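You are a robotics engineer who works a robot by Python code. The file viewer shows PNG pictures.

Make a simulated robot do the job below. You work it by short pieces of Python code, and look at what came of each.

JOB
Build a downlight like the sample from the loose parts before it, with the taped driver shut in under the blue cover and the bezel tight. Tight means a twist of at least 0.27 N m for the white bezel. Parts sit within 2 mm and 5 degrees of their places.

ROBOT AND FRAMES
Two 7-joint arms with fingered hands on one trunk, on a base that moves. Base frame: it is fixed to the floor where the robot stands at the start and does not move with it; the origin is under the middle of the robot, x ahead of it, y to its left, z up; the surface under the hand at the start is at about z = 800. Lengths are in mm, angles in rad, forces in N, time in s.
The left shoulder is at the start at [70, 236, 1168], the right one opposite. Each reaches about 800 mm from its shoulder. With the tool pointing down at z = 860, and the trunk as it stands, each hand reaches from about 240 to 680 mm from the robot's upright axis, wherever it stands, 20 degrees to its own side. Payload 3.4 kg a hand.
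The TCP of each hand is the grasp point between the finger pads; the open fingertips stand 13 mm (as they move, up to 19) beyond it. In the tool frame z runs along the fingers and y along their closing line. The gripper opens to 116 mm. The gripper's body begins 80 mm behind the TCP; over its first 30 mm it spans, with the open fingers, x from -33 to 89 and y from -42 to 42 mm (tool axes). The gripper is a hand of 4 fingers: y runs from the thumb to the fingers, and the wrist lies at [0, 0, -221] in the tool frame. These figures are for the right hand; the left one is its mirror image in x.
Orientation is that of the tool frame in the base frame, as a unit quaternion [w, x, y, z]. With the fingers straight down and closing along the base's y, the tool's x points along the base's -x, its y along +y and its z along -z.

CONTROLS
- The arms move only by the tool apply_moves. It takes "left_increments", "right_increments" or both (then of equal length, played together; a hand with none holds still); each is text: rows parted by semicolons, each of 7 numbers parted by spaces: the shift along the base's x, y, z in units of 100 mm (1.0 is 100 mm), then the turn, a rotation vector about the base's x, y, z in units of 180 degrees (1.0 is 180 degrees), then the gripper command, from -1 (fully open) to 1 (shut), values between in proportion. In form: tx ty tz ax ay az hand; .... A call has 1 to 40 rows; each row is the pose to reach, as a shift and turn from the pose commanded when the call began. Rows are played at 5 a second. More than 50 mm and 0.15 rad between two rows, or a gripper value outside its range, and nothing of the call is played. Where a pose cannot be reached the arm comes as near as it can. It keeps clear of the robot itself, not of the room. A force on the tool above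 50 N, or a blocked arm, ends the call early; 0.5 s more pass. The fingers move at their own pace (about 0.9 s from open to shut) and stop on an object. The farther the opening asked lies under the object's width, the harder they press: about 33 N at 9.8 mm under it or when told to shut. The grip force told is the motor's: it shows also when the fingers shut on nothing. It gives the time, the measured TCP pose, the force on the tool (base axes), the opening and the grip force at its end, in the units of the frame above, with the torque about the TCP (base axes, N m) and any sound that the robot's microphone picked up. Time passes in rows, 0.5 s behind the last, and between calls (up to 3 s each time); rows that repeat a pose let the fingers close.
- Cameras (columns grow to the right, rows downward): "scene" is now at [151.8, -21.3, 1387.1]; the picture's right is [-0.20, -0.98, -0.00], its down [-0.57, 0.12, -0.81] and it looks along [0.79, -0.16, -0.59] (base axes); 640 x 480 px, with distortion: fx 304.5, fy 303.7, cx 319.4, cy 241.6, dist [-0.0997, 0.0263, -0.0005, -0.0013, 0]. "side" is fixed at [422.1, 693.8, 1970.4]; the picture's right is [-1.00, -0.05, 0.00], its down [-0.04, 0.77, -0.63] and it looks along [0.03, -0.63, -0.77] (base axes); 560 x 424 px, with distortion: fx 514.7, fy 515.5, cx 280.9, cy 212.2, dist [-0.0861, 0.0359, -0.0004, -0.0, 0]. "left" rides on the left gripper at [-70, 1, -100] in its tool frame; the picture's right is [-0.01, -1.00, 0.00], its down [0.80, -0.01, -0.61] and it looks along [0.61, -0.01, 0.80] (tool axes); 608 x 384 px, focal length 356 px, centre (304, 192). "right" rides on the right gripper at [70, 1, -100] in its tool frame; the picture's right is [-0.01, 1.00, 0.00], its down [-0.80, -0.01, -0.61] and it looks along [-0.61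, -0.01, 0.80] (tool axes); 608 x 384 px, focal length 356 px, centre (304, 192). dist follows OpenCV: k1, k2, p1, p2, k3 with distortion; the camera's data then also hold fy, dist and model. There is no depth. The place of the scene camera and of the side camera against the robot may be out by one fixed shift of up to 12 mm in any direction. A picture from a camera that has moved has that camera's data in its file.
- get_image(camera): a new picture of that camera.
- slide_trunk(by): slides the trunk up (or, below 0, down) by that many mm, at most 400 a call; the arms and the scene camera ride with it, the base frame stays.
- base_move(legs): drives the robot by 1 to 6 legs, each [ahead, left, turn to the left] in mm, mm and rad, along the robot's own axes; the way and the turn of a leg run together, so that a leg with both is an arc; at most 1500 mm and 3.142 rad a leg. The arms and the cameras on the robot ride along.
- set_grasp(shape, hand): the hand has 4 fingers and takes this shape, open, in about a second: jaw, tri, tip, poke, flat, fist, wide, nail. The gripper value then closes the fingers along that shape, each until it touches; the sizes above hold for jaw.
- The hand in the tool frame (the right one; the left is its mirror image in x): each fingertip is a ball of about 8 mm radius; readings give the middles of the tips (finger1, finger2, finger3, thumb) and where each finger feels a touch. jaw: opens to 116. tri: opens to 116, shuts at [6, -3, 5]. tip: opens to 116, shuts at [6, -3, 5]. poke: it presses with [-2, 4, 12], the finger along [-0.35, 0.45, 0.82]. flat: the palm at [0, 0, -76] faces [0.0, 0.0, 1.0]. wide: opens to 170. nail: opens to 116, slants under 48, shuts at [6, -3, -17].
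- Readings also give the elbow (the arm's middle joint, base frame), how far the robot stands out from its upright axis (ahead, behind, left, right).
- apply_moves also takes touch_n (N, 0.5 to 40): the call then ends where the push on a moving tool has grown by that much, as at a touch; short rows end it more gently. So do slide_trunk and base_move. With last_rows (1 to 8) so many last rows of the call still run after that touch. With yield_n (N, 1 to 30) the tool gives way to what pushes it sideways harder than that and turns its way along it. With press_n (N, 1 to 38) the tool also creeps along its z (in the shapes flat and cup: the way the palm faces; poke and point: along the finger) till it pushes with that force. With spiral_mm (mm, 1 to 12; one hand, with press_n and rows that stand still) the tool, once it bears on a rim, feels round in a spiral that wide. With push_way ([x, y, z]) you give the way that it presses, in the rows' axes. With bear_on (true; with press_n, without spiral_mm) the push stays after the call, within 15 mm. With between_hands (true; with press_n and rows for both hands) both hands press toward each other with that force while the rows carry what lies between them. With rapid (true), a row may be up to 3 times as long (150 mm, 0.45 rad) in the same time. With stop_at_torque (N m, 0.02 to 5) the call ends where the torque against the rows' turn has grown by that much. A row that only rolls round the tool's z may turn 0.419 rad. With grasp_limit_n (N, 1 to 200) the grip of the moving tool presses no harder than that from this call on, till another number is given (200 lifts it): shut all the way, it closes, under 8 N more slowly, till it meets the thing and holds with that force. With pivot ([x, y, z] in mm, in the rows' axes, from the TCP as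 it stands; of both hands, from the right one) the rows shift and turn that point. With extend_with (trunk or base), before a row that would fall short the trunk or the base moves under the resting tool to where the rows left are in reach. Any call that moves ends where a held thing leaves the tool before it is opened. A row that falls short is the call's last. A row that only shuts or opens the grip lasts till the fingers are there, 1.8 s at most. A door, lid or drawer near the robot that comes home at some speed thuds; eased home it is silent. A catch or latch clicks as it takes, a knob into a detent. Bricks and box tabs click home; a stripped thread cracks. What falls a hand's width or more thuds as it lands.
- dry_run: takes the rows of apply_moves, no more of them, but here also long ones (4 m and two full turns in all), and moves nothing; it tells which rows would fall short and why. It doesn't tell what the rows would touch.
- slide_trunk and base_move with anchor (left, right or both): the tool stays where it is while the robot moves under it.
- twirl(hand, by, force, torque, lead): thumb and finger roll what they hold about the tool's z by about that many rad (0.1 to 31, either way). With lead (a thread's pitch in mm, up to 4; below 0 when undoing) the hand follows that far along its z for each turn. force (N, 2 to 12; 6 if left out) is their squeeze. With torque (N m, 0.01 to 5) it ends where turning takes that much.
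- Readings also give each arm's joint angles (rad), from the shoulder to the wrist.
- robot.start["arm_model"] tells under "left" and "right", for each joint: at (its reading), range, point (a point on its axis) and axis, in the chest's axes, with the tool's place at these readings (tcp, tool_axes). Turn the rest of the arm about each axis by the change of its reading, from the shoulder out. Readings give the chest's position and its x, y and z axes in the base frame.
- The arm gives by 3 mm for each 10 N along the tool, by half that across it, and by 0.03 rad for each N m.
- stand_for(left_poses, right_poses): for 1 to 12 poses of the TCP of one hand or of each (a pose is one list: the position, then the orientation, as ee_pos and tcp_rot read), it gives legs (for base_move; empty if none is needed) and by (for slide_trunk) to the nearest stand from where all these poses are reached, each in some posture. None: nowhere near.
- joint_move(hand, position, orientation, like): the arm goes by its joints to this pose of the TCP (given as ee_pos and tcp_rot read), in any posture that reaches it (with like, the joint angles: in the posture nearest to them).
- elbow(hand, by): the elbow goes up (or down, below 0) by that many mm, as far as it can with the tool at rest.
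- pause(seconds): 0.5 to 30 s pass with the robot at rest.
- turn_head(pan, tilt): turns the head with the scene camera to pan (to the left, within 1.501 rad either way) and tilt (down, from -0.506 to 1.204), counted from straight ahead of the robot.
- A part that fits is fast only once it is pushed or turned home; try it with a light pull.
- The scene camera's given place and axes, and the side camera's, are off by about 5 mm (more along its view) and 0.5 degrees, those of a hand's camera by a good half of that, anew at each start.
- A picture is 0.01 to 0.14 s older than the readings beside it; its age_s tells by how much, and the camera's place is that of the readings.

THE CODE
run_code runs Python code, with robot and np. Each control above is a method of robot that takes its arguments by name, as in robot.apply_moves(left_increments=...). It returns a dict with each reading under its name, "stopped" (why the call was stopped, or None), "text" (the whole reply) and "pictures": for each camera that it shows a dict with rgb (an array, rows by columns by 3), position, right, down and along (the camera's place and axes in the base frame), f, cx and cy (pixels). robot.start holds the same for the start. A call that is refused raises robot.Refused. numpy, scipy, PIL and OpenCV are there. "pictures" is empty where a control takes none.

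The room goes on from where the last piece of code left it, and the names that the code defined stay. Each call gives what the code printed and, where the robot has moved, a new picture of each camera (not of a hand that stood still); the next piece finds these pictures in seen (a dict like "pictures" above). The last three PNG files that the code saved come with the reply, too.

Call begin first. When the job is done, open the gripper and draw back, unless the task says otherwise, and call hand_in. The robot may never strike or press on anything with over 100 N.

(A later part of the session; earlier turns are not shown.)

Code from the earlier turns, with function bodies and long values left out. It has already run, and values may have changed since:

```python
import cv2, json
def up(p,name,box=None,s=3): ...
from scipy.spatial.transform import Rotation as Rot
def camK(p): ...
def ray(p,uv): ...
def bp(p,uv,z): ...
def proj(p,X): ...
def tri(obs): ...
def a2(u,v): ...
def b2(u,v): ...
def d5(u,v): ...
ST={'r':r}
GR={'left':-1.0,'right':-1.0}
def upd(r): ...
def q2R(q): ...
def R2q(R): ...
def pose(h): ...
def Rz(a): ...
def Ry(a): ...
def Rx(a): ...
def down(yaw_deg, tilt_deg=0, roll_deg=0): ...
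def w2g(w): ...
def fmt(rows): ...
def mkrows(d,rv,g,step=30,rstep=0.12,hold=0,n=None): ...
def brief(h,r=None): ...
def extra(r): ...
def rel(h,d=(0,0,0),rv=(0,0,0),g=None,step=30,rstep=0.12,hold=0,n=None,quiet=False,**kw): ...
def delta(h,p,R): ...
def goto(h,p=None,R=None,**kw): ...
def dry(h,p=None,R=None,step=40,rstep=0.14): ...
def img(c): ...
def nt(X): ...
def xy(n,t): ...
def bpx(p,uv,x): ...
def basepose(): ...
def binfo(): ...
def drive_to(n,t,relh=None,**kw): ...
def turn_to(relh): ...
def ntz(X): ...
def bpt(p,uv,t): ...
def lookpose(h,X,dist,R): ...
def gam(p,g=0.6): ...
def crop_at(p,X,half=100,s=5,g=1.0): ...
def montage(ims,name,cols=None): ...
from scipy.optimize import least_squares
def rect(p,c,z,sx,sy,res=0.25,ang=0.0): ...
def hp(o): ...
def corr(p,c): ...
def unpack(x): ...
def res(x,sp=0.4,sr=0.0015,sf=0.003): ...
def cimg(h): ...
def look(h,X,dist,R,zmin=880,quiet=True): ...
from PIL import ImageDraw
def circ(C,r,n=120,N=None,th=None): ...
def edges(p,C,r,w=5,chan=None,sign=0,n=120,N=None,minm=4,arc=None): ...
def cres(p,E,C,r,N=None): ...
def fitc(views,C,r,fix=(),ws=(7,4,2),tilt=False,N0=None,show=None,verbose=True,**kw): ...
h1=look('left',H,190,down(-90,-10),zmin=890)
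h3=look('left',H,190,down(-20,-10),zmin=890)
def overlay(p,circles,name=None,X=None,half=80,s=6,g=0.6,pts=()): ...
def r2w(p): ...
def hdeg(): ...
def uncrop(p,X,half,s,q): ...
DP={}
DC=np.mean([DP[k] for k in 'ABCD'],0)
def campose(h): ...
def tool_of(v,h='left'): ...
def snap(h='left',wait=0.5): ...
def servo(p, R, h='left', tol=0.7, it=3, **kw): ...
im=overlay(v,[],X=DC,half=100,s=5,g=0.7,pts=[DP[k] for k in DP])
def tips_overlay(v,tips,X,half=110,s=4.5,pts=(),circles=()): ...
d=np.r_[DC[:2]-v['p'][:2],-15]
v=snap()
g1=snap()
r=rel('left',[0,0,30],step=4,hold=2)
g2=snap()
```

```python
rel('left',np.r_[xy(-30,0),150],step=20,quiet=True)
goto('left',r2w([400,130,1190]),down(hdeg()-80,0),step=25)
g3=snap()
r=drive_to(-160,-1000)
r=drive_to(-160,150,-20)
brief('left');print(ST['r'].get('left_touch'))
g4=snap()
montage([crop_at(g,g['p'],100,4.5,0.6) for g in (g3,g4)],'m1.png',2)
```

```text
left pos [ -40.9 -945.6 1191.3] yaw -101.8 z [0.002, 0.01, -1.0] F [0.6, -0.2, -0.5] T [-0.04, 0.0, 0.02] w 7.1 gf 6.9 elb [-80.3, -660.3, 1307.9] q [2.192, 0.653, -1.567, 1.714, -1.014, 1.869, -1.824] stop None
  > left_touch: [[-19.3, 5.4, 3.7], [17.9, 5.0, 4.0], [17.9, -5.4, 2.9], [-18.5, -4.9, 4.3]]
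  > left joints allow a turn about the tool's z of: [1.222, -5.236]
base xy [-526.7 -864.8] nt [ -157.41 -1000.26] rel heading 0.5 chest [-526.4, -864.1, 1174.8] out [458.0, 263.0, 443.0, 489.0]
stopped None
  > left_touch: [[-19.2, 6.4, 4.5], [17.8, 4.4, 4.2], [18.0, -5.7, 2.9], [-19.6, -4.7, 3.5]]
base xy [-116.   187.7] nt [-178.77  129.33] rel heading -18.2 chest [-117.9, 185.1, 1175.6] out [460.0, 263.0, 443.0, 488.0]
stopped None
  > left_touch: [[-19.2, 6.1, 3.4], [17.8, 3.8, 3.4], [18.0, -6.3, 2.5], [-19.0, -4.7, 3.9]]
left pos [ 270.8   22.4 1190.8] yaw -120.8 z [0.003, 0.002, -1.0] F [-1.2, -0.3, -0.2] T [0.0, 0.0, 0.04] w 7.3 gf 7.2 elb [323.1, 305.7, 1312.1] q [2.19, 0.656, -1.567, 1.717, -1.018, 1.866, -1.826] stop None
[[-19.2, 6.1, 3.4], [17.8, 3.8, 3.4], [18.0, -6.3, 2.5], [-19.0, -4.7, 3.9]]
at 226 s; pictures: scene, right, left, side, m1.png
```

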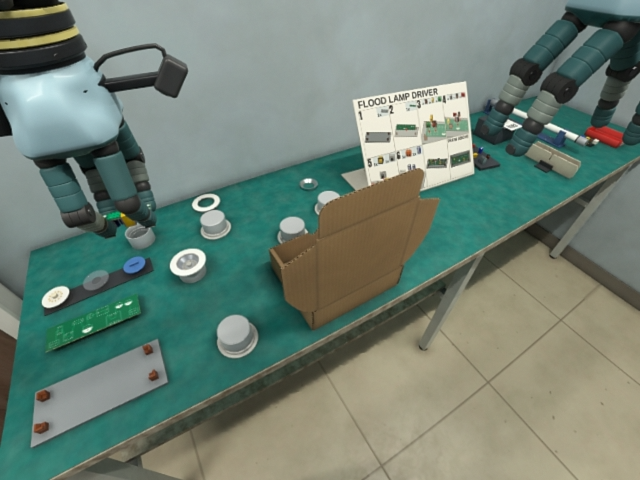

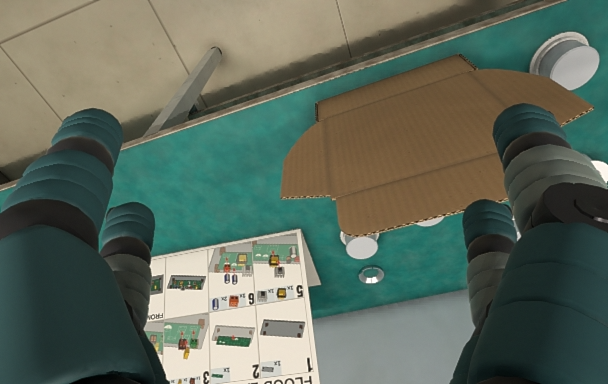

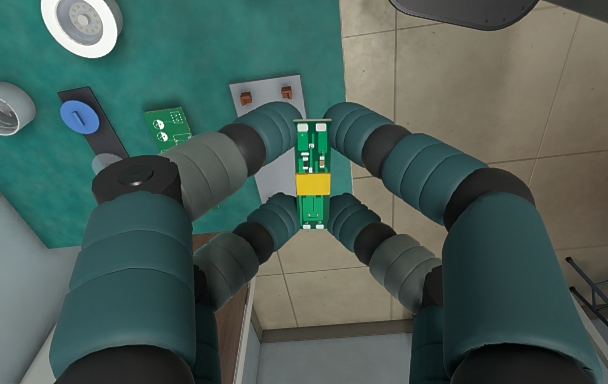

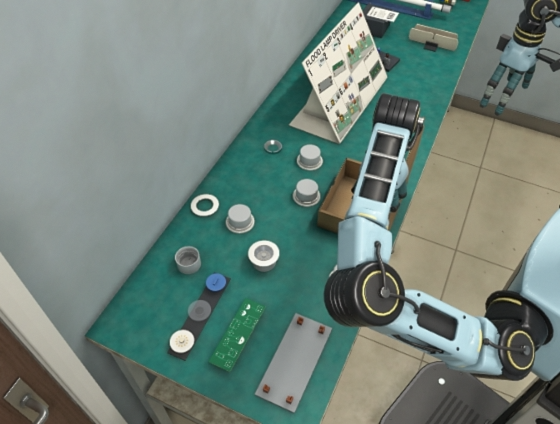

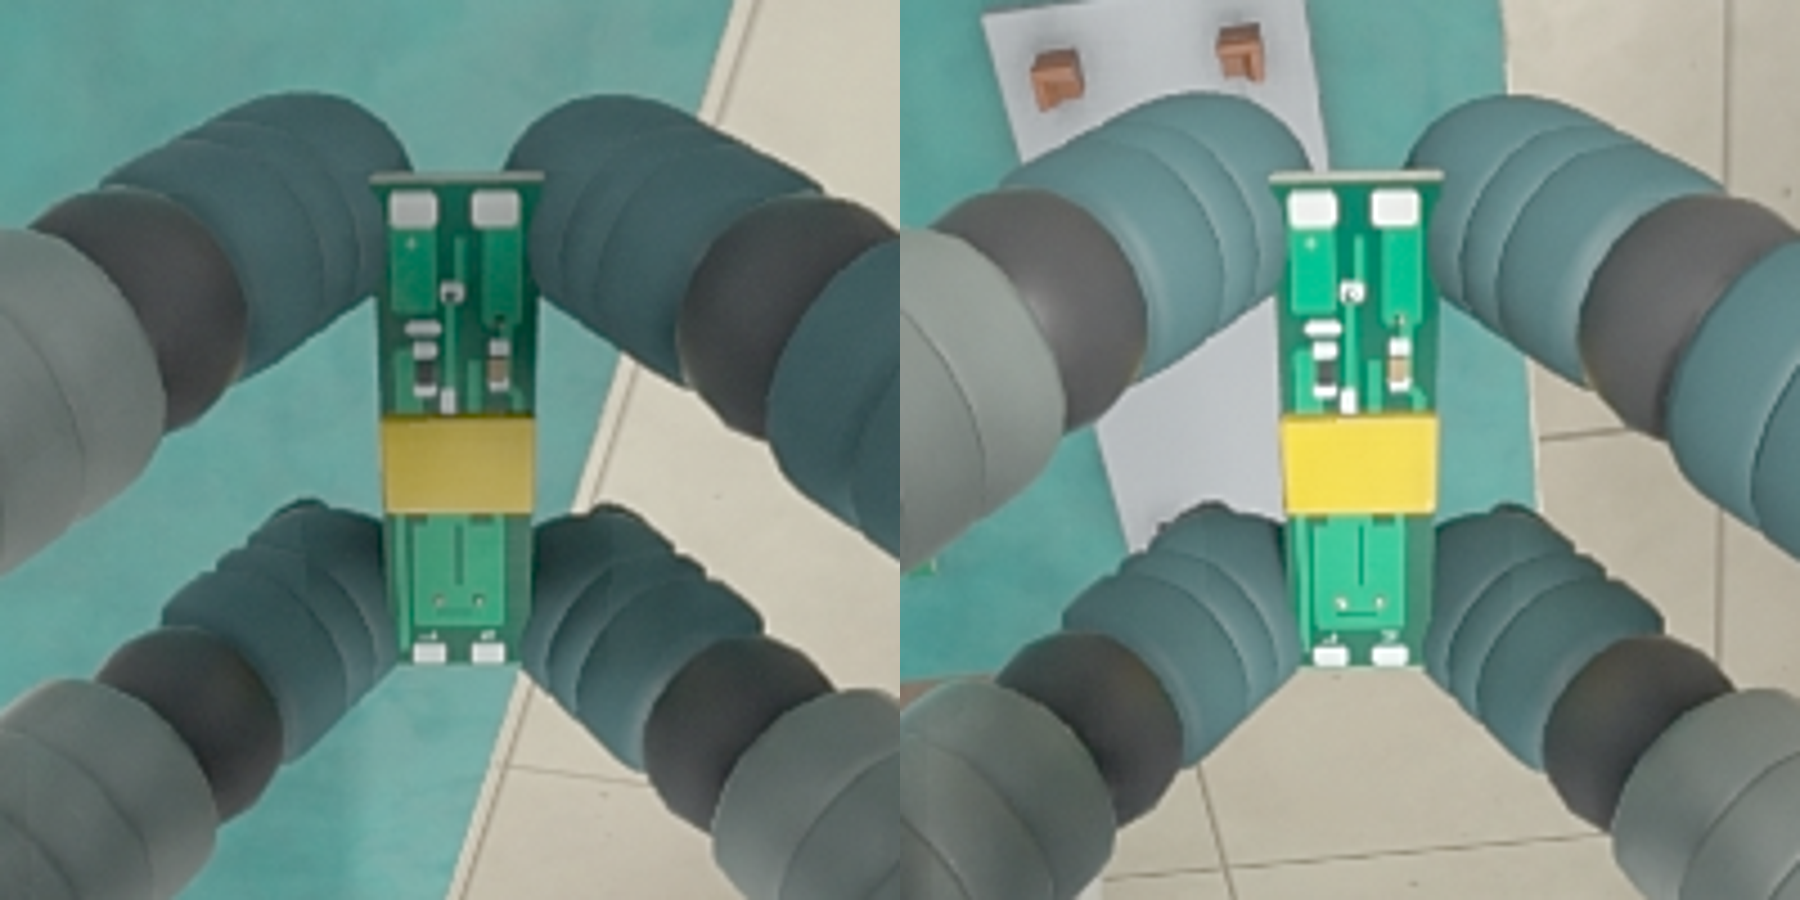

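```python
r=drive_to(-100,170,-22)
r=drive_to(80,165)
upd(robot.turn_head(pan=0.3,tilt=0.8))
HC=np.array([713.5,-71.7,840.7])
goto('left',[650,-40,1000],down(-116),step=25,quiet=True)
# stand off so that the housing shows above the fingers
p=np.r_[HC[:2]+Rz(np.radians(-116))[:2,:2]@np.array([-10,0]),915]
dry('left',p,down(-116))
goto('left',p,down(-116),step=20,hold=2)
k1=snap();up(gam(k1,0.7),'m1.png',(150,0,470,260),4)
```

```text
base xy [-30.8 195.9] nt [-103.13  169.38] rel heading -22.4 chest [-31.1, 191.3, 1175.2] out [459.0, 263.0, 442.0, 489.0]
stopped None
  > left_touch: [[-18.9, 6.0, 4.3], [18.2, 4.7, 2.5], [18.3, -5.9, 2.6], [-19.1, -5.1, 4.3]]
base xy [137.5 119.2] nt [ 81.7 162.6] rel heading -22.2 chest [138.0, 115.7, 1175.1] out [458.0, 263.0, 442.0, 490.0]
stopped None
  > left_touch: [[-19.1, 5.7, 4.2], [17.3, 5.4, 3.1], [17.6, -6.5, 3.2], [-19.4, -5.2, 3.8]]
every row is in reach
left fingertips at the last pose, as now bent (base frame): [[717.0, -85.0, 912.0], [732.0, -51.0, 912.0], [714.0, -42.0, 911.0], [698.0, -76.0, 912.0]]
left pos [714.2 -62.8 914.5] yaw -116.1 z [-0.003, -0.002, -1.0] F [0.2, -0.9, -0.5] T [0.02, 0.03, 0.0] w 7.9 gf 6.5 elb [628.1, 226.8, 1192.7] q [1.693, 0.841, -1.861, 1.463, -1.464, 1.379, -2.22] stop None
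  > left_mean force: [0.83, -0.72, -0.33]
  > left_touch: [[-18.3, 5.7, 4.0], [17.8, 5.0, 2.9], [17.9, -5.8, 2.3], [-18.7, -5.4, 4.5]]
  > right_mean force: [-0.32, -0.49, -0.01]
  > left joints allow a turn about the tool's z of: [0.698, -5.236]
at 237 s; pictures: scene, right, left, side, m1.png
```

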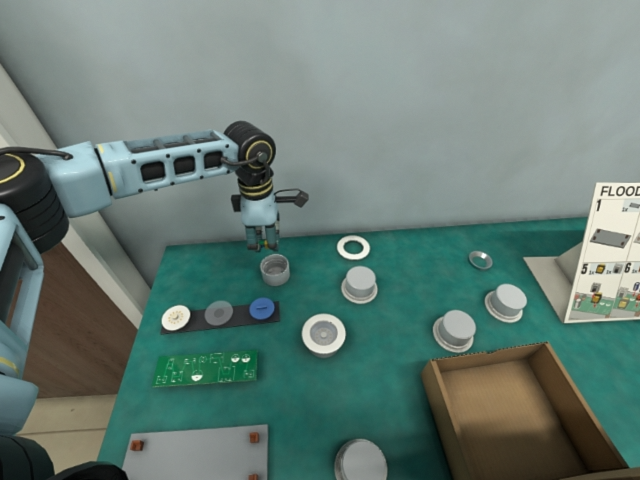

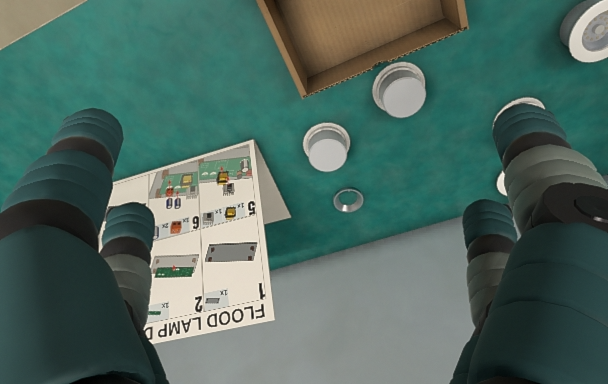

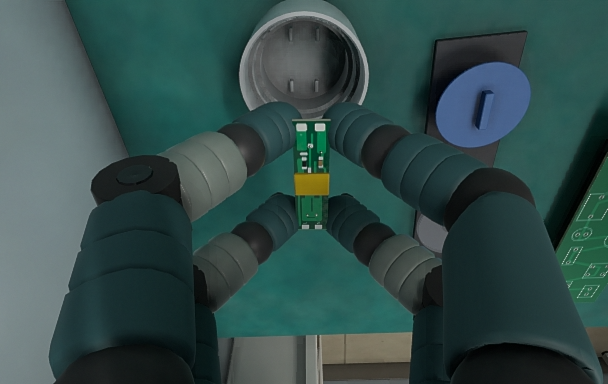

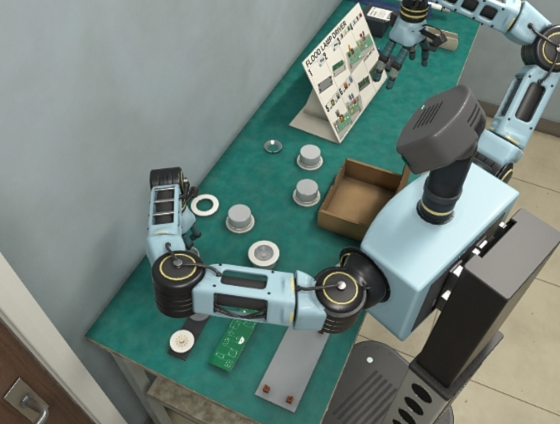

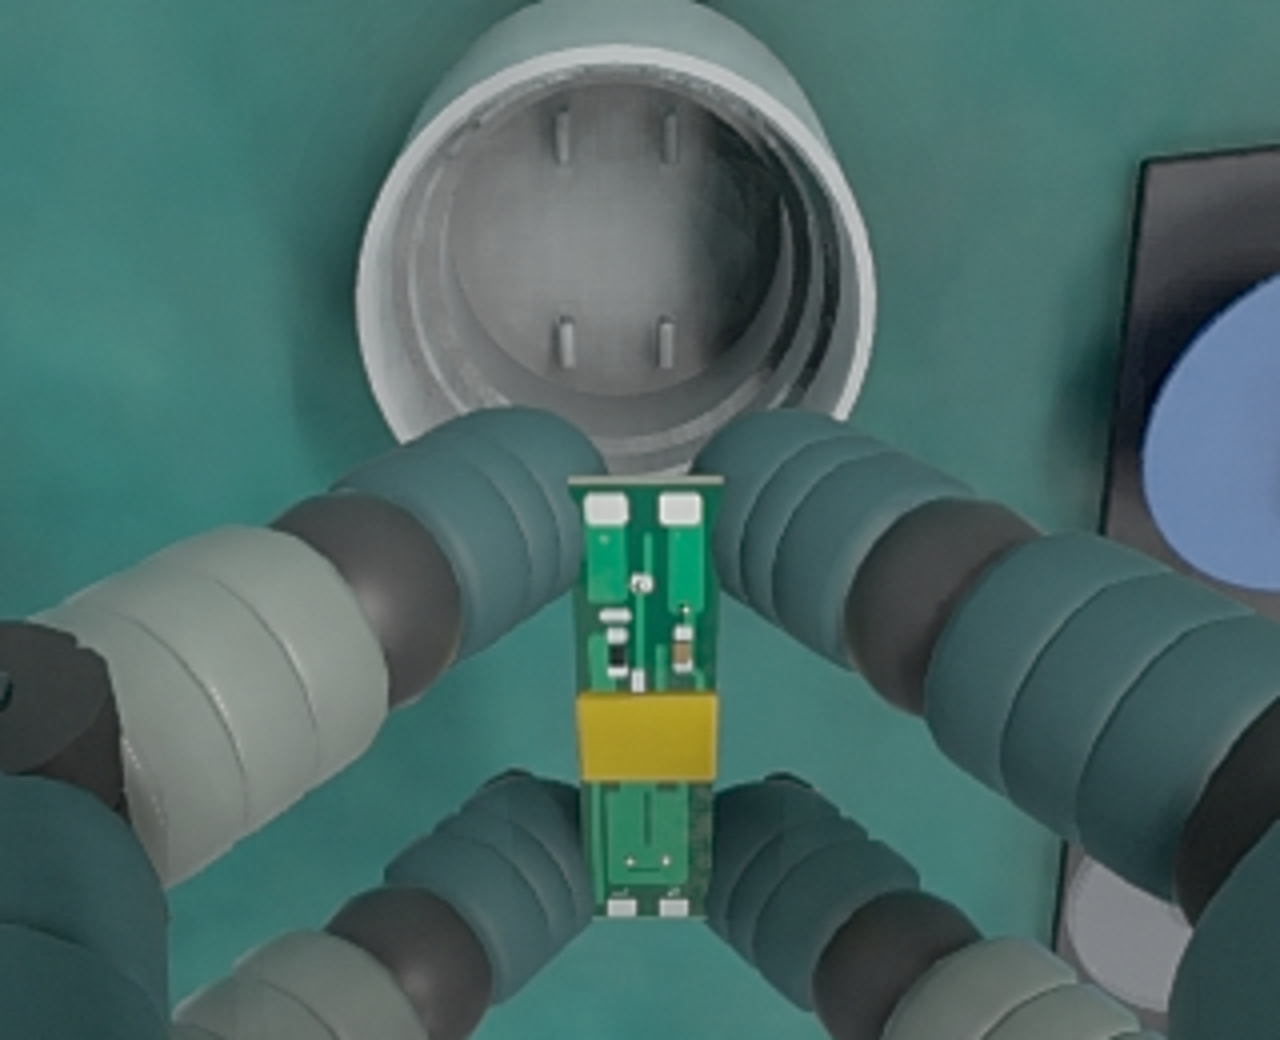

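```python
def k4(u,v): return (150+u/4-0.5,v/4-0.5)
X=bp(k1,k4(617,295),840.7)
xh=fitc([k1],X,32.0,fix=('r',),ws=(6,3,2),chan=[1,0,0],sign=-1,arc=lambda th,U:U[1]<100,show='m1.png')
ribs=[k4(563,142),k4(671,142),k4(567,347),k4(666,347)]
RB=bp(k1,ribs,xh[2]-35.5);print(RB,RB.mean(0))
axr=RB[0]+RB[1]-RB[2]-RB[3];print('slot dir',np.degrees(np.arctan2(axr[1],axr[0])),'len',np.linalg.norm(axr)/2,'wid',np.linalg.norm(RB[0]-RB[1]),np.linalg.norm(RB[2]-RB[3]))
def drv_in_tool(v,uv):
    # uv: board corners near-left, near-right, far-right, far-left (top face), tape corners likewise
    M=np.array([[-22.1,5.5,0],[-22.1,-5.5,0],[22.1,-5.5,0],[22.1,5.5,0],[-3.3,5.95,-1.1],[-3.3,-5.95,-1.1],[5.6,-5.95,-1.1],[5.6,5.95,-1.1]])
    def f(x):
        W=v['p']+(v['R']@(x[:3,None]+Rot.from_rotvec(x[3:]).as_matrix()@M.T)).T
        return np.r_[(proj(v,W)-uv).ravel(),x[3]*5]
    s=least_squares(f,np.array([0,0,2,0,0,0.]));print('in tool',s.x[:3],np.degrees(s.x[3:]),'res',np.abs(s.fun).max());return s.x
xd=drv_in_tool(k1,np.array([k4(568,486),k4(723,485),k4(708,917),k4(585,917),k4(577,698),k4(718,696),k4(716,781),k4(582,782)]))
print(k1['p'],np.degrees(np.arctan2(-k1['R'][1,0],-k1['R'][0,0])),k1['R'][:,2]*100)
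```

```text
C [712.92 -73.47 841.35] r 32.00  n [71] med 0.08 inl 0.99
[[713.82 -88.85 805.85]
 [700.34 -82.41 805.85]
 [726.41 -62.69 805.85]
 [712.95 -56.27 805.85]] [713.38 -72.56 805.85]
slot dir -115.73020134896652 len 29.02642150102145 wid 14.932600764357106 14.90555593901366
in tool [-1.69  0.09 -1.88] [ 0.18  0.21 -1.32] res 1.2879131896785907
[713.75 -64.85 914.93] -116.01041958735696 [  -0.14   -0.53 -100.  ]
at 237 s; pictures: m1.png
```

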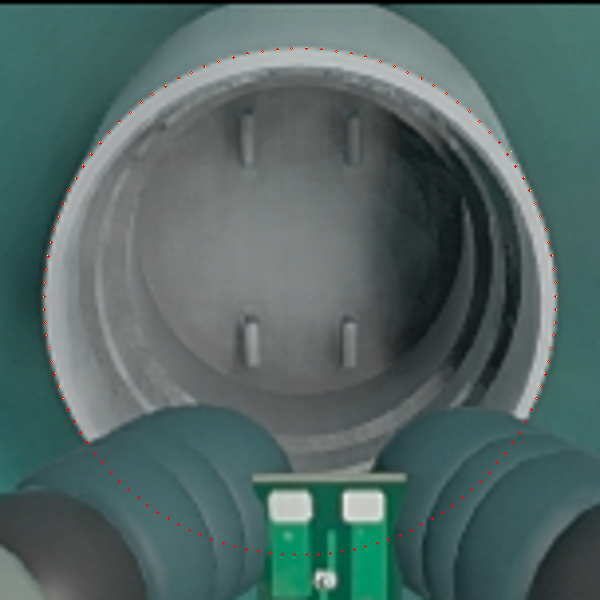

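```python
HC=xh[:3].copy()
Rt=down(-116.8)
p=np.r_[HC[:2],0]-Rt@np.array([0.2,0.1,0]);p[2]=860
d=p-k1['p'];rv=Rot.from_matrix(Rt@k1['R'].T).as_rotvec()
rel('left',d,rv,step=8,hold=2,quiet=True)
k2=snap();print(k2['p'],p)
up(gam(k2,0.6),'m1.png',(190,20,440,270),5)
```

```text
[713.42 -72.72 860.31] [712.74 -73.6  860.  ]
at 239 s; pictures: scene, left, side, m1.png
```

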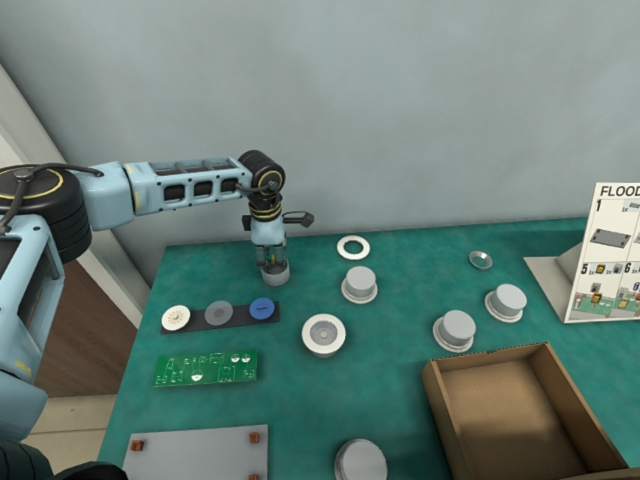

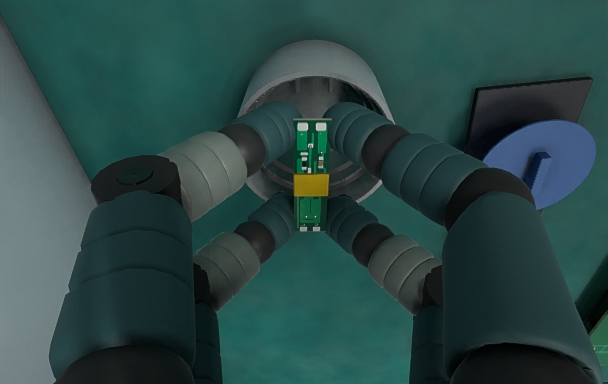

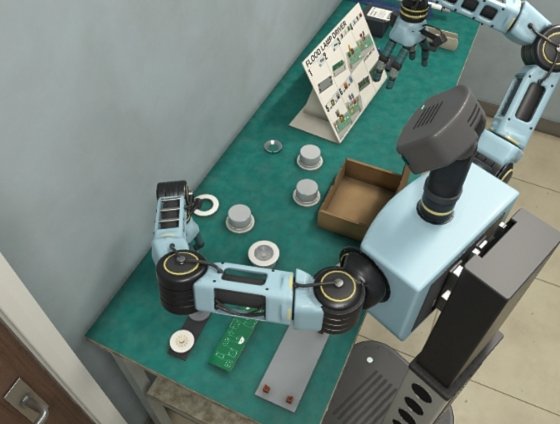

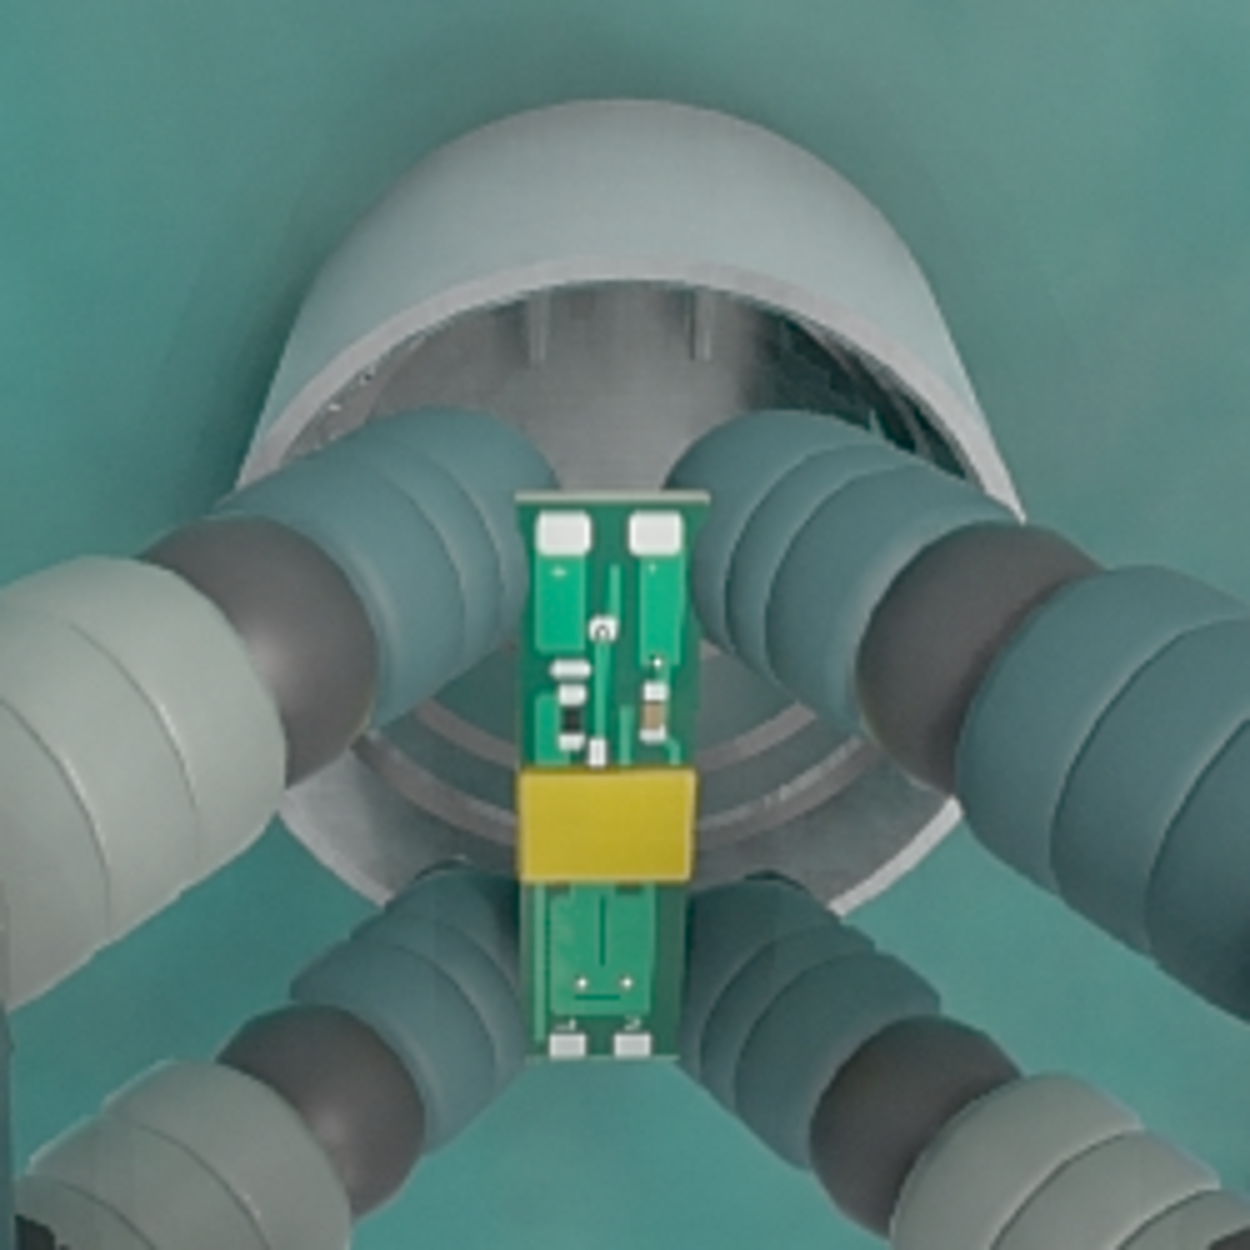

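```python
def finger_mask(v,tips,pad=1.5):
    M=np.zeros(v['rgb'].shape[:2],np.uint8)
    for t_ in tips:
        t_=np.array(t_,float);sg=np.sign(t_[1]);base=np.array([np.sign(t_[0])*19,sg*31,-76.])
        dv_=t_-base;L=np.linalg.norm(dv_);l1,l2=45.,46.
        a=(l1*l1-l2*l2+L*L)/(2*L);hh=np.sqrt(max(l1*l1-a*a,0));e=dv_/L;nrm=np.array([0,e[2],-e[1]])*sg
        kn=base+a*e+hh*nrm
        for A_,B_,r0,r1 in((t_,kn,8.3,10.8),(kn,base,11,12)):
            for s_ in np.linspace(0,1,14):
                W=v['p']+v['R']@(A_+(B_-A_)*s_);dd=W-v['position'];D=np.linalg.norm(dd);rr=r0+(r1-r0)*s_+pad
                U=proj(v,circ(W-dd/D*rr*rr/D,rr*np.sqrt(1-rr*rr/D/D),24,N=dd/D))
                cv2.fillConvexPoly(M,np.round(np.clip(U,-2000,2000)).astype(np.int32),1)
    return M
def fit_housing(v,C,mask=None,ws=(5,2.5,1.5),show=None,extra_c=(),fixz=False,bottom=True,inner=True):
    # C = middle of the rim
    C=np.array(C,float);cam=v['position']
    def near(th): 
        d=cam[:2]-C[:2];return (np.cos(th)*d[0]+np.sin(th)*d[1])/np.linalg.norm(d)
    def ok(U): return mask is None or mask[int(np.clip(U[1],0,383)),int(np.clip(U[0],0,607))]==0
    specs=[(0,32.0,dict(chan=[1,-0.5,0],sign=-1,arc=lambda th,U:ok(U) and near(th)<0.3))]
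    if inner: specs+=[(0,30.05,dict(chan=[0.33,0.33,0.33],sign=1,arc=lambda th,U:ok(U) and near(th)>0.4))]
    if bottom: specs+=[(-HH,32.0,dict(chan=[1,-0.3,0],sign=-1,arc=lambda th,U:ok(U) and near(th)>0.65))]
    for w in ws:
        Es=[edges(v,C+[0,0,dz],r,w,minm=1.5,n=180,**kw) for dz,r,kw in specs]
        def f(x):
            c_=np.r_[x[:2],C[2]] if fixz else x
            return np.concatenate([cres(v,E,c_+[0,0,dz],r) for (dz,r,kw),E in zip(specs,Es) if len(E)>2])
        s=least_squares(f,C[:2] if fixz else C,loss='cauchy',f_scale=0.4);C=np.r_[s.x,C[2]] if fixz else s.x
    print('housing',C,[len(E) for E in Es],'med %.2f inl %.2f'%(np.median(np.abs(s.fun)),np.mean(np.abs(s.fun)<0.7)))
    if show:
        half=125;sc=4;X=C-[0,0,8]
        im=overlay(v,[(C+[0,0,dz],r) for dz,r,kw in specs]+list(extra_c),X=X,half=half,s=sc);dr=ImageDraw.Draw(im);o=np.round(proj(v,X)).astype(int)-half
        for E in Es:
            for q in (E-o+0.5)*sc: dr.point([q[0],q[1]],fill=(255,255,255))
        im.save(show)
    return C
HH=41.0
# height of the housing from earlier clear views
for v_ in (h1,h3,k1):
    x_=fitc([v_],[713.5,-72,841],32.0,fix=('r',),ws=(5,3,2),chan=[1,0,0],sign=-1,arc=(lambda th,U:U[1]<100) if v_ is k1 else None,verbose=False)
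    d_=v_['position'][:2]-x_[:2]
    xb_=fitc([v_],[x_[0],x_[1],800.5],32.0,fix=('x','y','r'),ws=(4,2),chan=[1,-0.3,0],sign=-1,minm=1.5,arc=lambda th,U:(np.cos(th)*d_[0]+np.sin(th)*d_[1])/np.linalg.norm(d_)>0.8,verbose=False)
    print(x_,xb_[2],x_[2]-xb_[2])
def drv_feats(v,x):
    a=v['rgb'].astype(float)
    out=[]
    for m in DM[:4]:
        U=proj(v,v['p']+v['R']@(x[:3]+Rot.from_rotvec(x[3:]).as_matrix()@m))
        for it in range(3):
            u0,v0=np.round(U).astype(int);hw=8 if m[0]<0 else 5;hv=7 if m[0]<0 else 4
            sub=a[v0-hv:v0+hv+1,u0-hw:u0+hw+1,0];w=np.clip((sub-0.45*sub.max())/(0.3*sub.max()),0,1)
            yy,xx=np.mgrid[v0-hv:v0+hv+1,u0-hw:u0+hw+1];U=np.array([(w*xx).sum(),(w*yy).sum()])/w.sum()
        out.append(U)
    w=np.clip((a[...,0]-a[...,2]-25)/30,0,1);w[:150]=0;w[215:]=0;w[:,:285]=0;w[:,340:]=0
    yy,xx=np.mgrid[:384,:608];out.append(np.array([(w*xx).sum(),(w*yy).sum()])/w.sum())
    return np.array(out)
DM=np.array([[-20,2.75,0],[-20,-2.75,0],[20.8,2.3,0],[20.8,-2.3,0],[1.0,0,-1.1]])
def drv_pose(v,x=None,z0=0.8):
    x=np.array([0.3,0,z0,0,0,0.]) if x is None else x
    F=drv_feats(v,x)
    def f(y):
        W=v['p']+(v['R']@(y[:3,None]+Rot.from_rotvec(y[3:]).as_matrix()@DM.T)).T
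        return np.r_[(proj(v,W)-F).ravel(),y[3]*30,y[4]*10,(y[2]-z0)*0.3]
    s=least_squares(f,x);print('driver in tool',s.x[:3],np.degrees(s.x[3:]),'res',np.round(s.fun[:10],1));return s.x
g0=v
for g in (g0,g1,g2,g3,g4,k1,k2): xd=drv_pose(g)
C2=fit_housing(k2,HC,finger_mask(k2,ST['r']['left_fingertips']),show='m1.png')
print('housing in tool',k2['R'].T@(C2-k2['p']))
```

```text
[713.32 -72.03 841.68  32.  ] 803.9862025396166 37.69724156477298
[713.74 -71.82 840.36  32.  ] 802.5103894421807 37.84598569911441
[712.92 -73.47 841.35  32.  ] 803.3086758411898 38.04119949062215
driver in tool [-0.53 -0.32  0.99] [-0.02  0.75  0.63] res [ 0.3 -0.2 -0.3 -0.2  0.5 -0.2 -0.5 -0.1  0.   0.7]
driver in tool [-0.51 -0.39  0.29] [-0.05  1.87 -1.5 ] res [ 0.6 -0.2 -0.4 -0.2  0.5 -0.1 -0.3 -0.3 -0.4  0.8]
driver in tool [-0.14 -0.24  0.77] [ 0.13  1.44 -1.65] res [ 0.2 -0.1 -0.2 -0.3  0.4 -0.  -0.5 -0.3  0.   0.6]
driver in tool [-0.42 -0.25  0.15] [ 0.02  1.65 -1.73] res [ 0.3 -0.  -0.2 -0.2  0.5 -0.  -0.3 -0.2 -0.3  0.4]
driver in tool [-0.08 -0.31  0.45] [-0.06  5.74 -1.8 ] res [ 0.4 -0.3 -0.2 -0.2  0.6 -0.2 -0.3 -0.4 -0.4  1.1]
driver in tool [-0.43  0.12  0.15] [ 0.21  2.95 -1.66] res [ 0.5  0.4 -0.3 -0.7  0.5 -0.1 -0.4 -0.2 -0.3  0.7]
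driver in tool [-0.41  0.3  -0.3 ] [-0.13  4.96 -0.07] res [ 0.4 -0.2 -0.2 -0.   0.5 -0.2 -0.3 -0.2 -0.4  0.6]
housing [712.49 -72.01 840.58] [18, 45, 11] med 0.09 inl 0.84
housing in tool [ 0.13 -1.28 19.73]
at 239 s; pictures: m1.png
```

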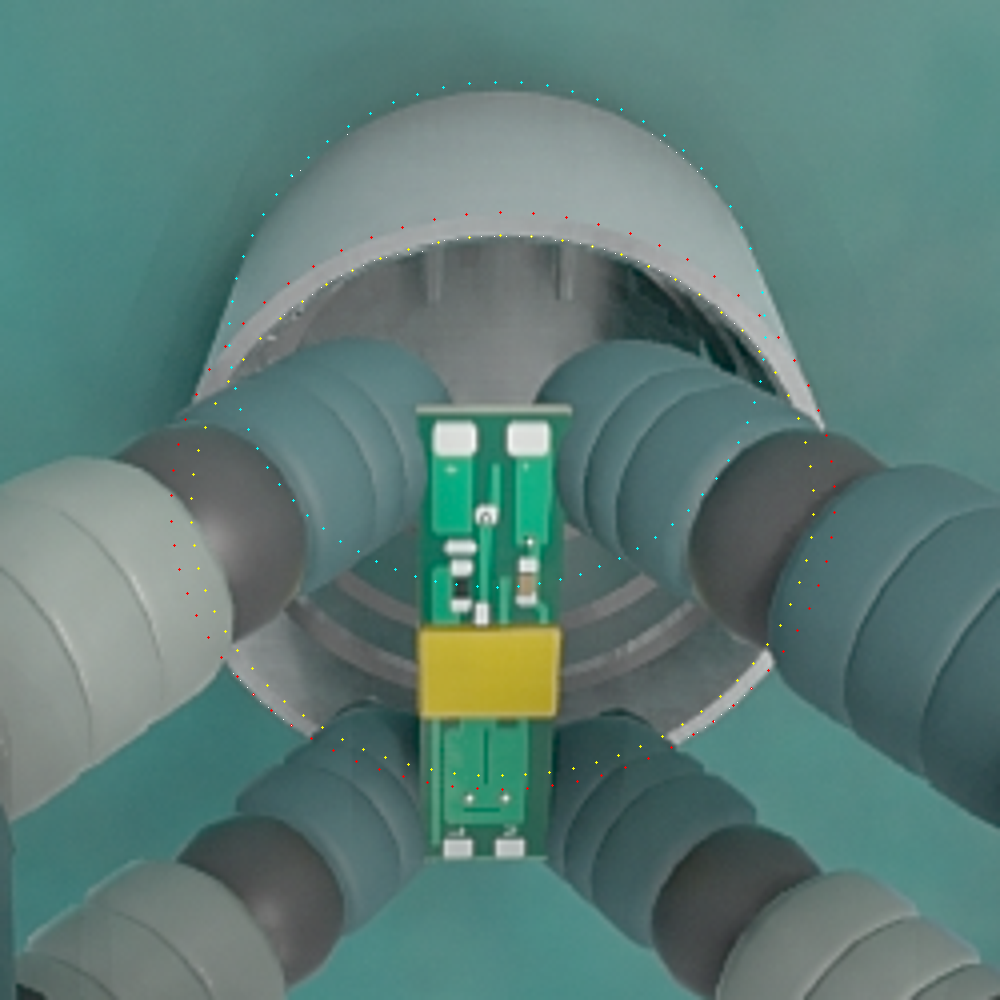

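```python
HH=38.0
def align_drv(v,C,gap):
    C=fit_housing(v,C,finger_mask(v,ST['r']['left_fingertips']))
    xd=drv_pose(v)
    D=v['p']+v['R']@np.r_[xd[0]*0.5,xd[1]*0.7,0]
    d=C-D;d[2]=C[2]+gap-v['p'][2]
    rv=Rot.from_matrix(down(-115.9)@v['R'].T).as_rotvec()
    print('off in tool',v['R'].T@d,'rv',np.degrees(rv),'tool z over rim',v['p'][2]-C[2])
    return C,d,rv
C2,d,rv=align_drv(k2,C2,12.5)
rel('left',d,rv,step=2,hold=2,quiet=True)
k3=snap()
C3,d,rv=align_drv(k3,C2,10.5)
up(gam(k3,0.6),'m1.png',(190,20,440,270),4);print(ST['r']['left_mean force'],ST['r']['left_touch'],ST['r']['left_fingertips'])
```

```text
housing [712.52 -71.86 840.37] [18, 45, 48] med 0.21 inl 0.93
driver in tool [-0.41  0.3  -0.3 ] [-0.13  4.96 -0.07] res [ 0.4 -0.2 -0.2 -0.   0.5 -0.2 -0.3 -0.2 -0.4  0.6]
off in tool [ 0.54 -1.45  7.44] rv [-0.06  0.46  0.69] tool z over rim 19.94341864327066
housing [713.06 -72.34 839.99] [16, 31, 49] med 0.11 inl 0.95
driver in tool [-0.37  0.28 -0.26] [-0.19  4.98 -0.11] res [ 0.4 -0.3 -0.2  0.1  0.5 -0.2 -0.3 -0.2 -0.4  0.6]
off in tool [0.16 0.12 2.  ] rv [ 0.26 -0.22  0.11] tool z over rim 12.50486335579285
[0.01, -0.15, 0.12] [[-19.3, 6.4, 4.1], [18.3, 6.5, -0.5], [17.7, -5.1, 3.2], [-19.7, -4.8, 4.0]] [[-19.7, 11.2, 4.1], [18.7, 8.6, 3.4], [18.6, -11.0, 2.5], [-19.5, -10.2, 3.2]]
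at 241 s; pictures: scene, left, side, m1.png
```

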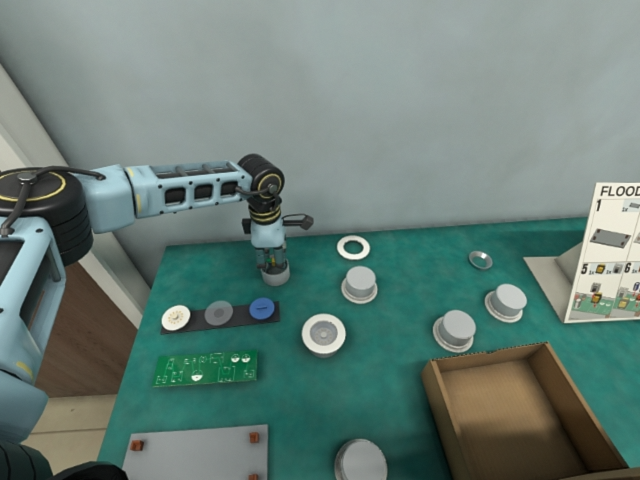

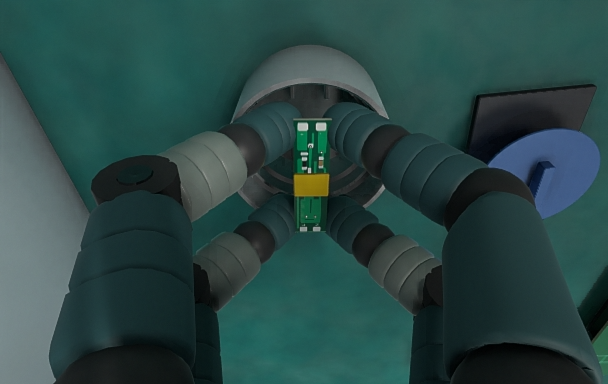

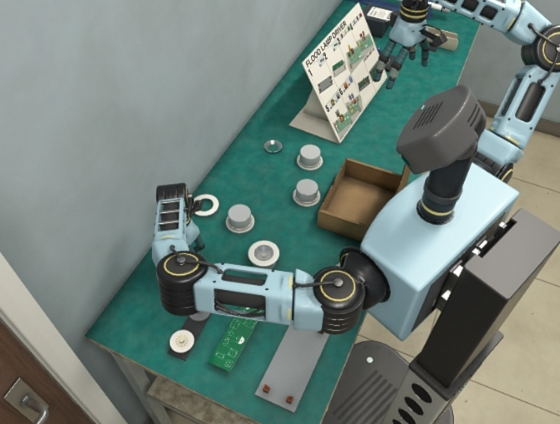

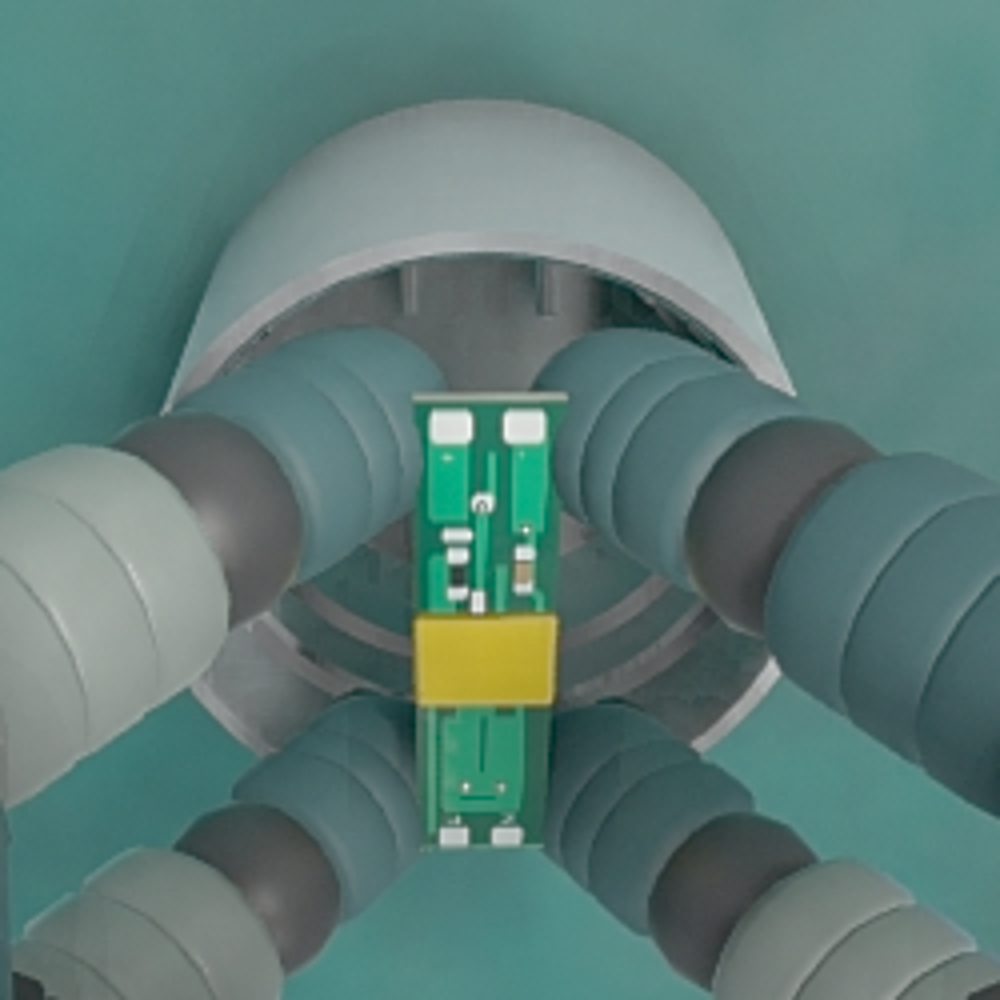

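```python
rel('left',d,rv,step=1,hold=2,quiet=True)
r=rel('left',g=1,hold=5,grasp_limit_n=2)
k4_=snap()
C4,d,rv=align_drv(k4_,C3,10.0)
up(gam(k4_,0.6),'m1.png',(190,20,440,270),4);print(ST['r']['left_mean force'],ST['r'].get('left_touch'),ST['r']['left_fingertips'])
```

```text
left pos [713.9 -71.6 851.6] yaw -116.1 z [-0.0, 0.004, -1.0] F [-0.6, 0.5, -1.0] T [-0.02, 0.0, 0.03] w 7.4 gf 2.6 elb [626.1, 207.6, 1163.2] q [1.567, 0.77, -1.883, 1.372, -1.511, 1.265, -2.225] stop None
  > left_mean force: [-0.08, 0.11, 0.24]
  > left_touch: [[-19.3, 5.1, 3.8], [18.9, 6.3, 0.0], [17.4, -4.8, 3.6], [-18.9, -5.0, 3.7]]
  > right_mean force: [-0.04, 0.1, -0.02]
  > left joints allow a turn about the tool's z of: [0.698, -5.236]
housing [712.27 -72.76 841.11] [17, 24, 49] med 0.17 inl 0.90
driver in tool [-0.74 -0.13 -0.27] [-0.27  4.24 -0.22] res [ 0.4 -0.6 -0.3  0.2  0.7 -0.3 -0.4 -0.2 -0.4  0.7]
off in tool [0.04 0.4  0.14] rv [-0.4   0.03  0.29] tool z over rim 10.140219215100387
[0.52, 0.01, -0.1] [[-19.5, 5.0, 4.9], [17.5, 5.9, -0.3], [18.7, -5.2, 4.3], [-18.5, -4.7, 3.0]] [[-19.8, 11.1, 5.0], [19.2, 9.4, 4.6], [19.3, -12.4, 5.5], [-19.3, -10.9, 4.7]]
at 244 s; pictures: scene, side, m1.png
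```

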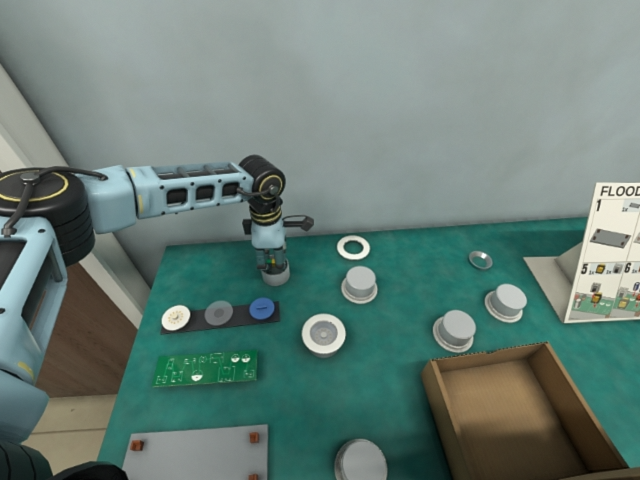

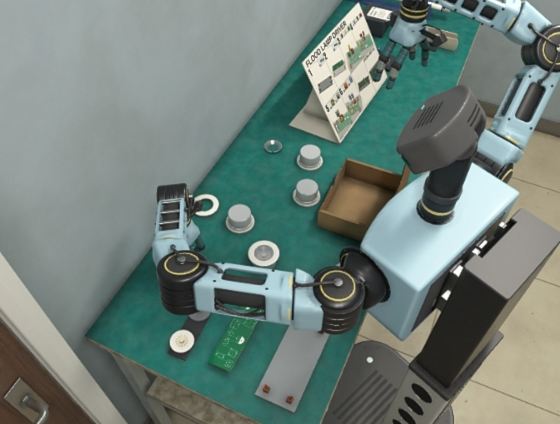

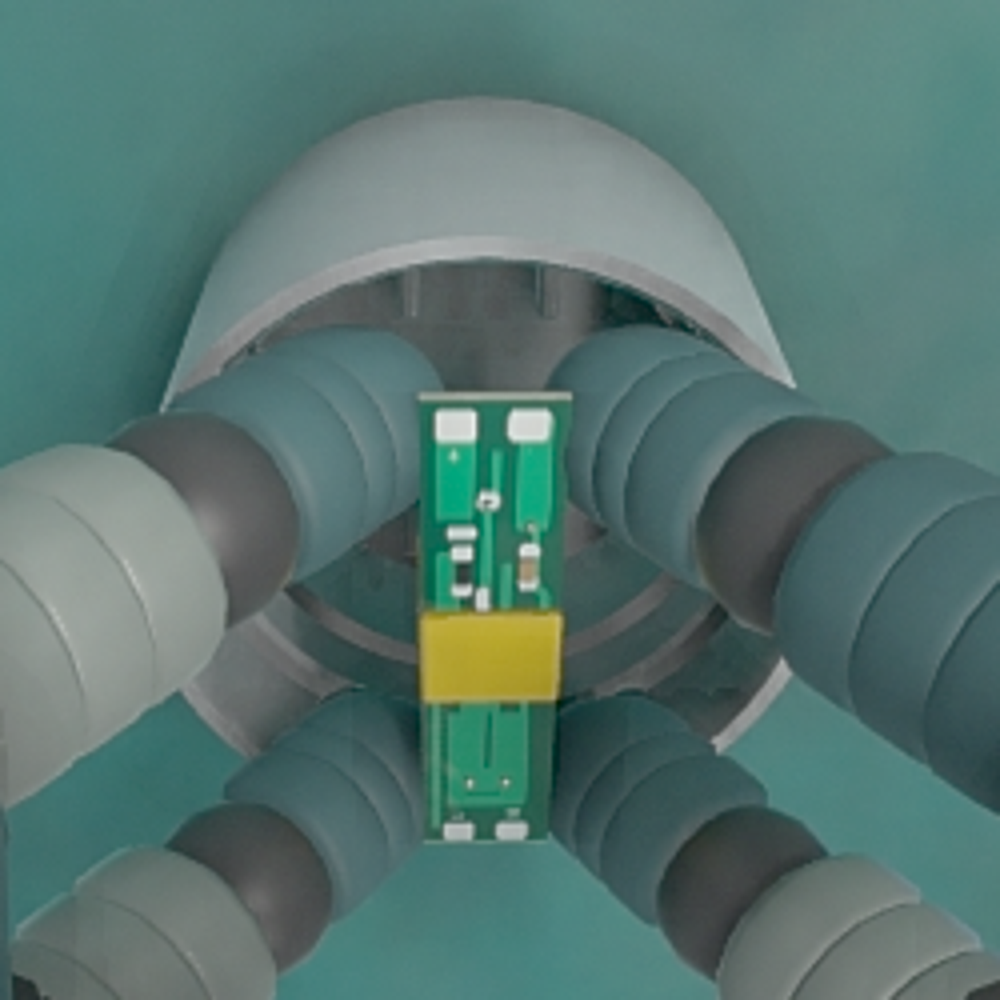

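```python
rel('left',d*0.7,rv*0.5,hold=3,quiet=True)
upd(robot.pause(seconds=0.5))
r=rel('left',g=w2g(16),hold=4)
k5=snap()
rel('left',[0,0,40],step=8,quiet=True)
rel('left',g=w2g(70),hold=3,quiet=True)
p=np.r_[C4[:2]+Rz(np.radians(-116))[:2,:2]@np.array([-12,0]),905]
goto('left',p,down(-116,-10),hold=2,quiet=True)
k6=snap()
up(gam(k5,0.6),'m1.png',(190,20,440,270),3)
crop_at(k6,C4-[0,0,15],90,6,0.6).save('m2.png')
```

```text
left pos [713.7 -72.3 852.3] yaw -115.6 z [-0.002, 0.006, -1.0] F [0.7, 0.1, 4.0] T [0.01, 0.0, 0.02] w 15.6 gf 0.0 elb [623.7, 205.9, 1166.1] q [1.567, 0.768, -1.883, 1.37, -1.51, 1.267, -2.218] stop None
  > left_mean force: [0.89, -0.16, 1.65]
  > left_touch: [[-23.5, 17.4, 11.4], [22.5, 16.9, 12.4], [22.9, -19.1, 11.7], [-23.6, -19.4, 11.5]]
  > right_mean force: [0.03, 0.0, -0.18]
  > left joints allow a turn about the tool's z of: [0.698, -5.236]
at 253 s; pictures: scene, left, side, m1.png, m2.png
```

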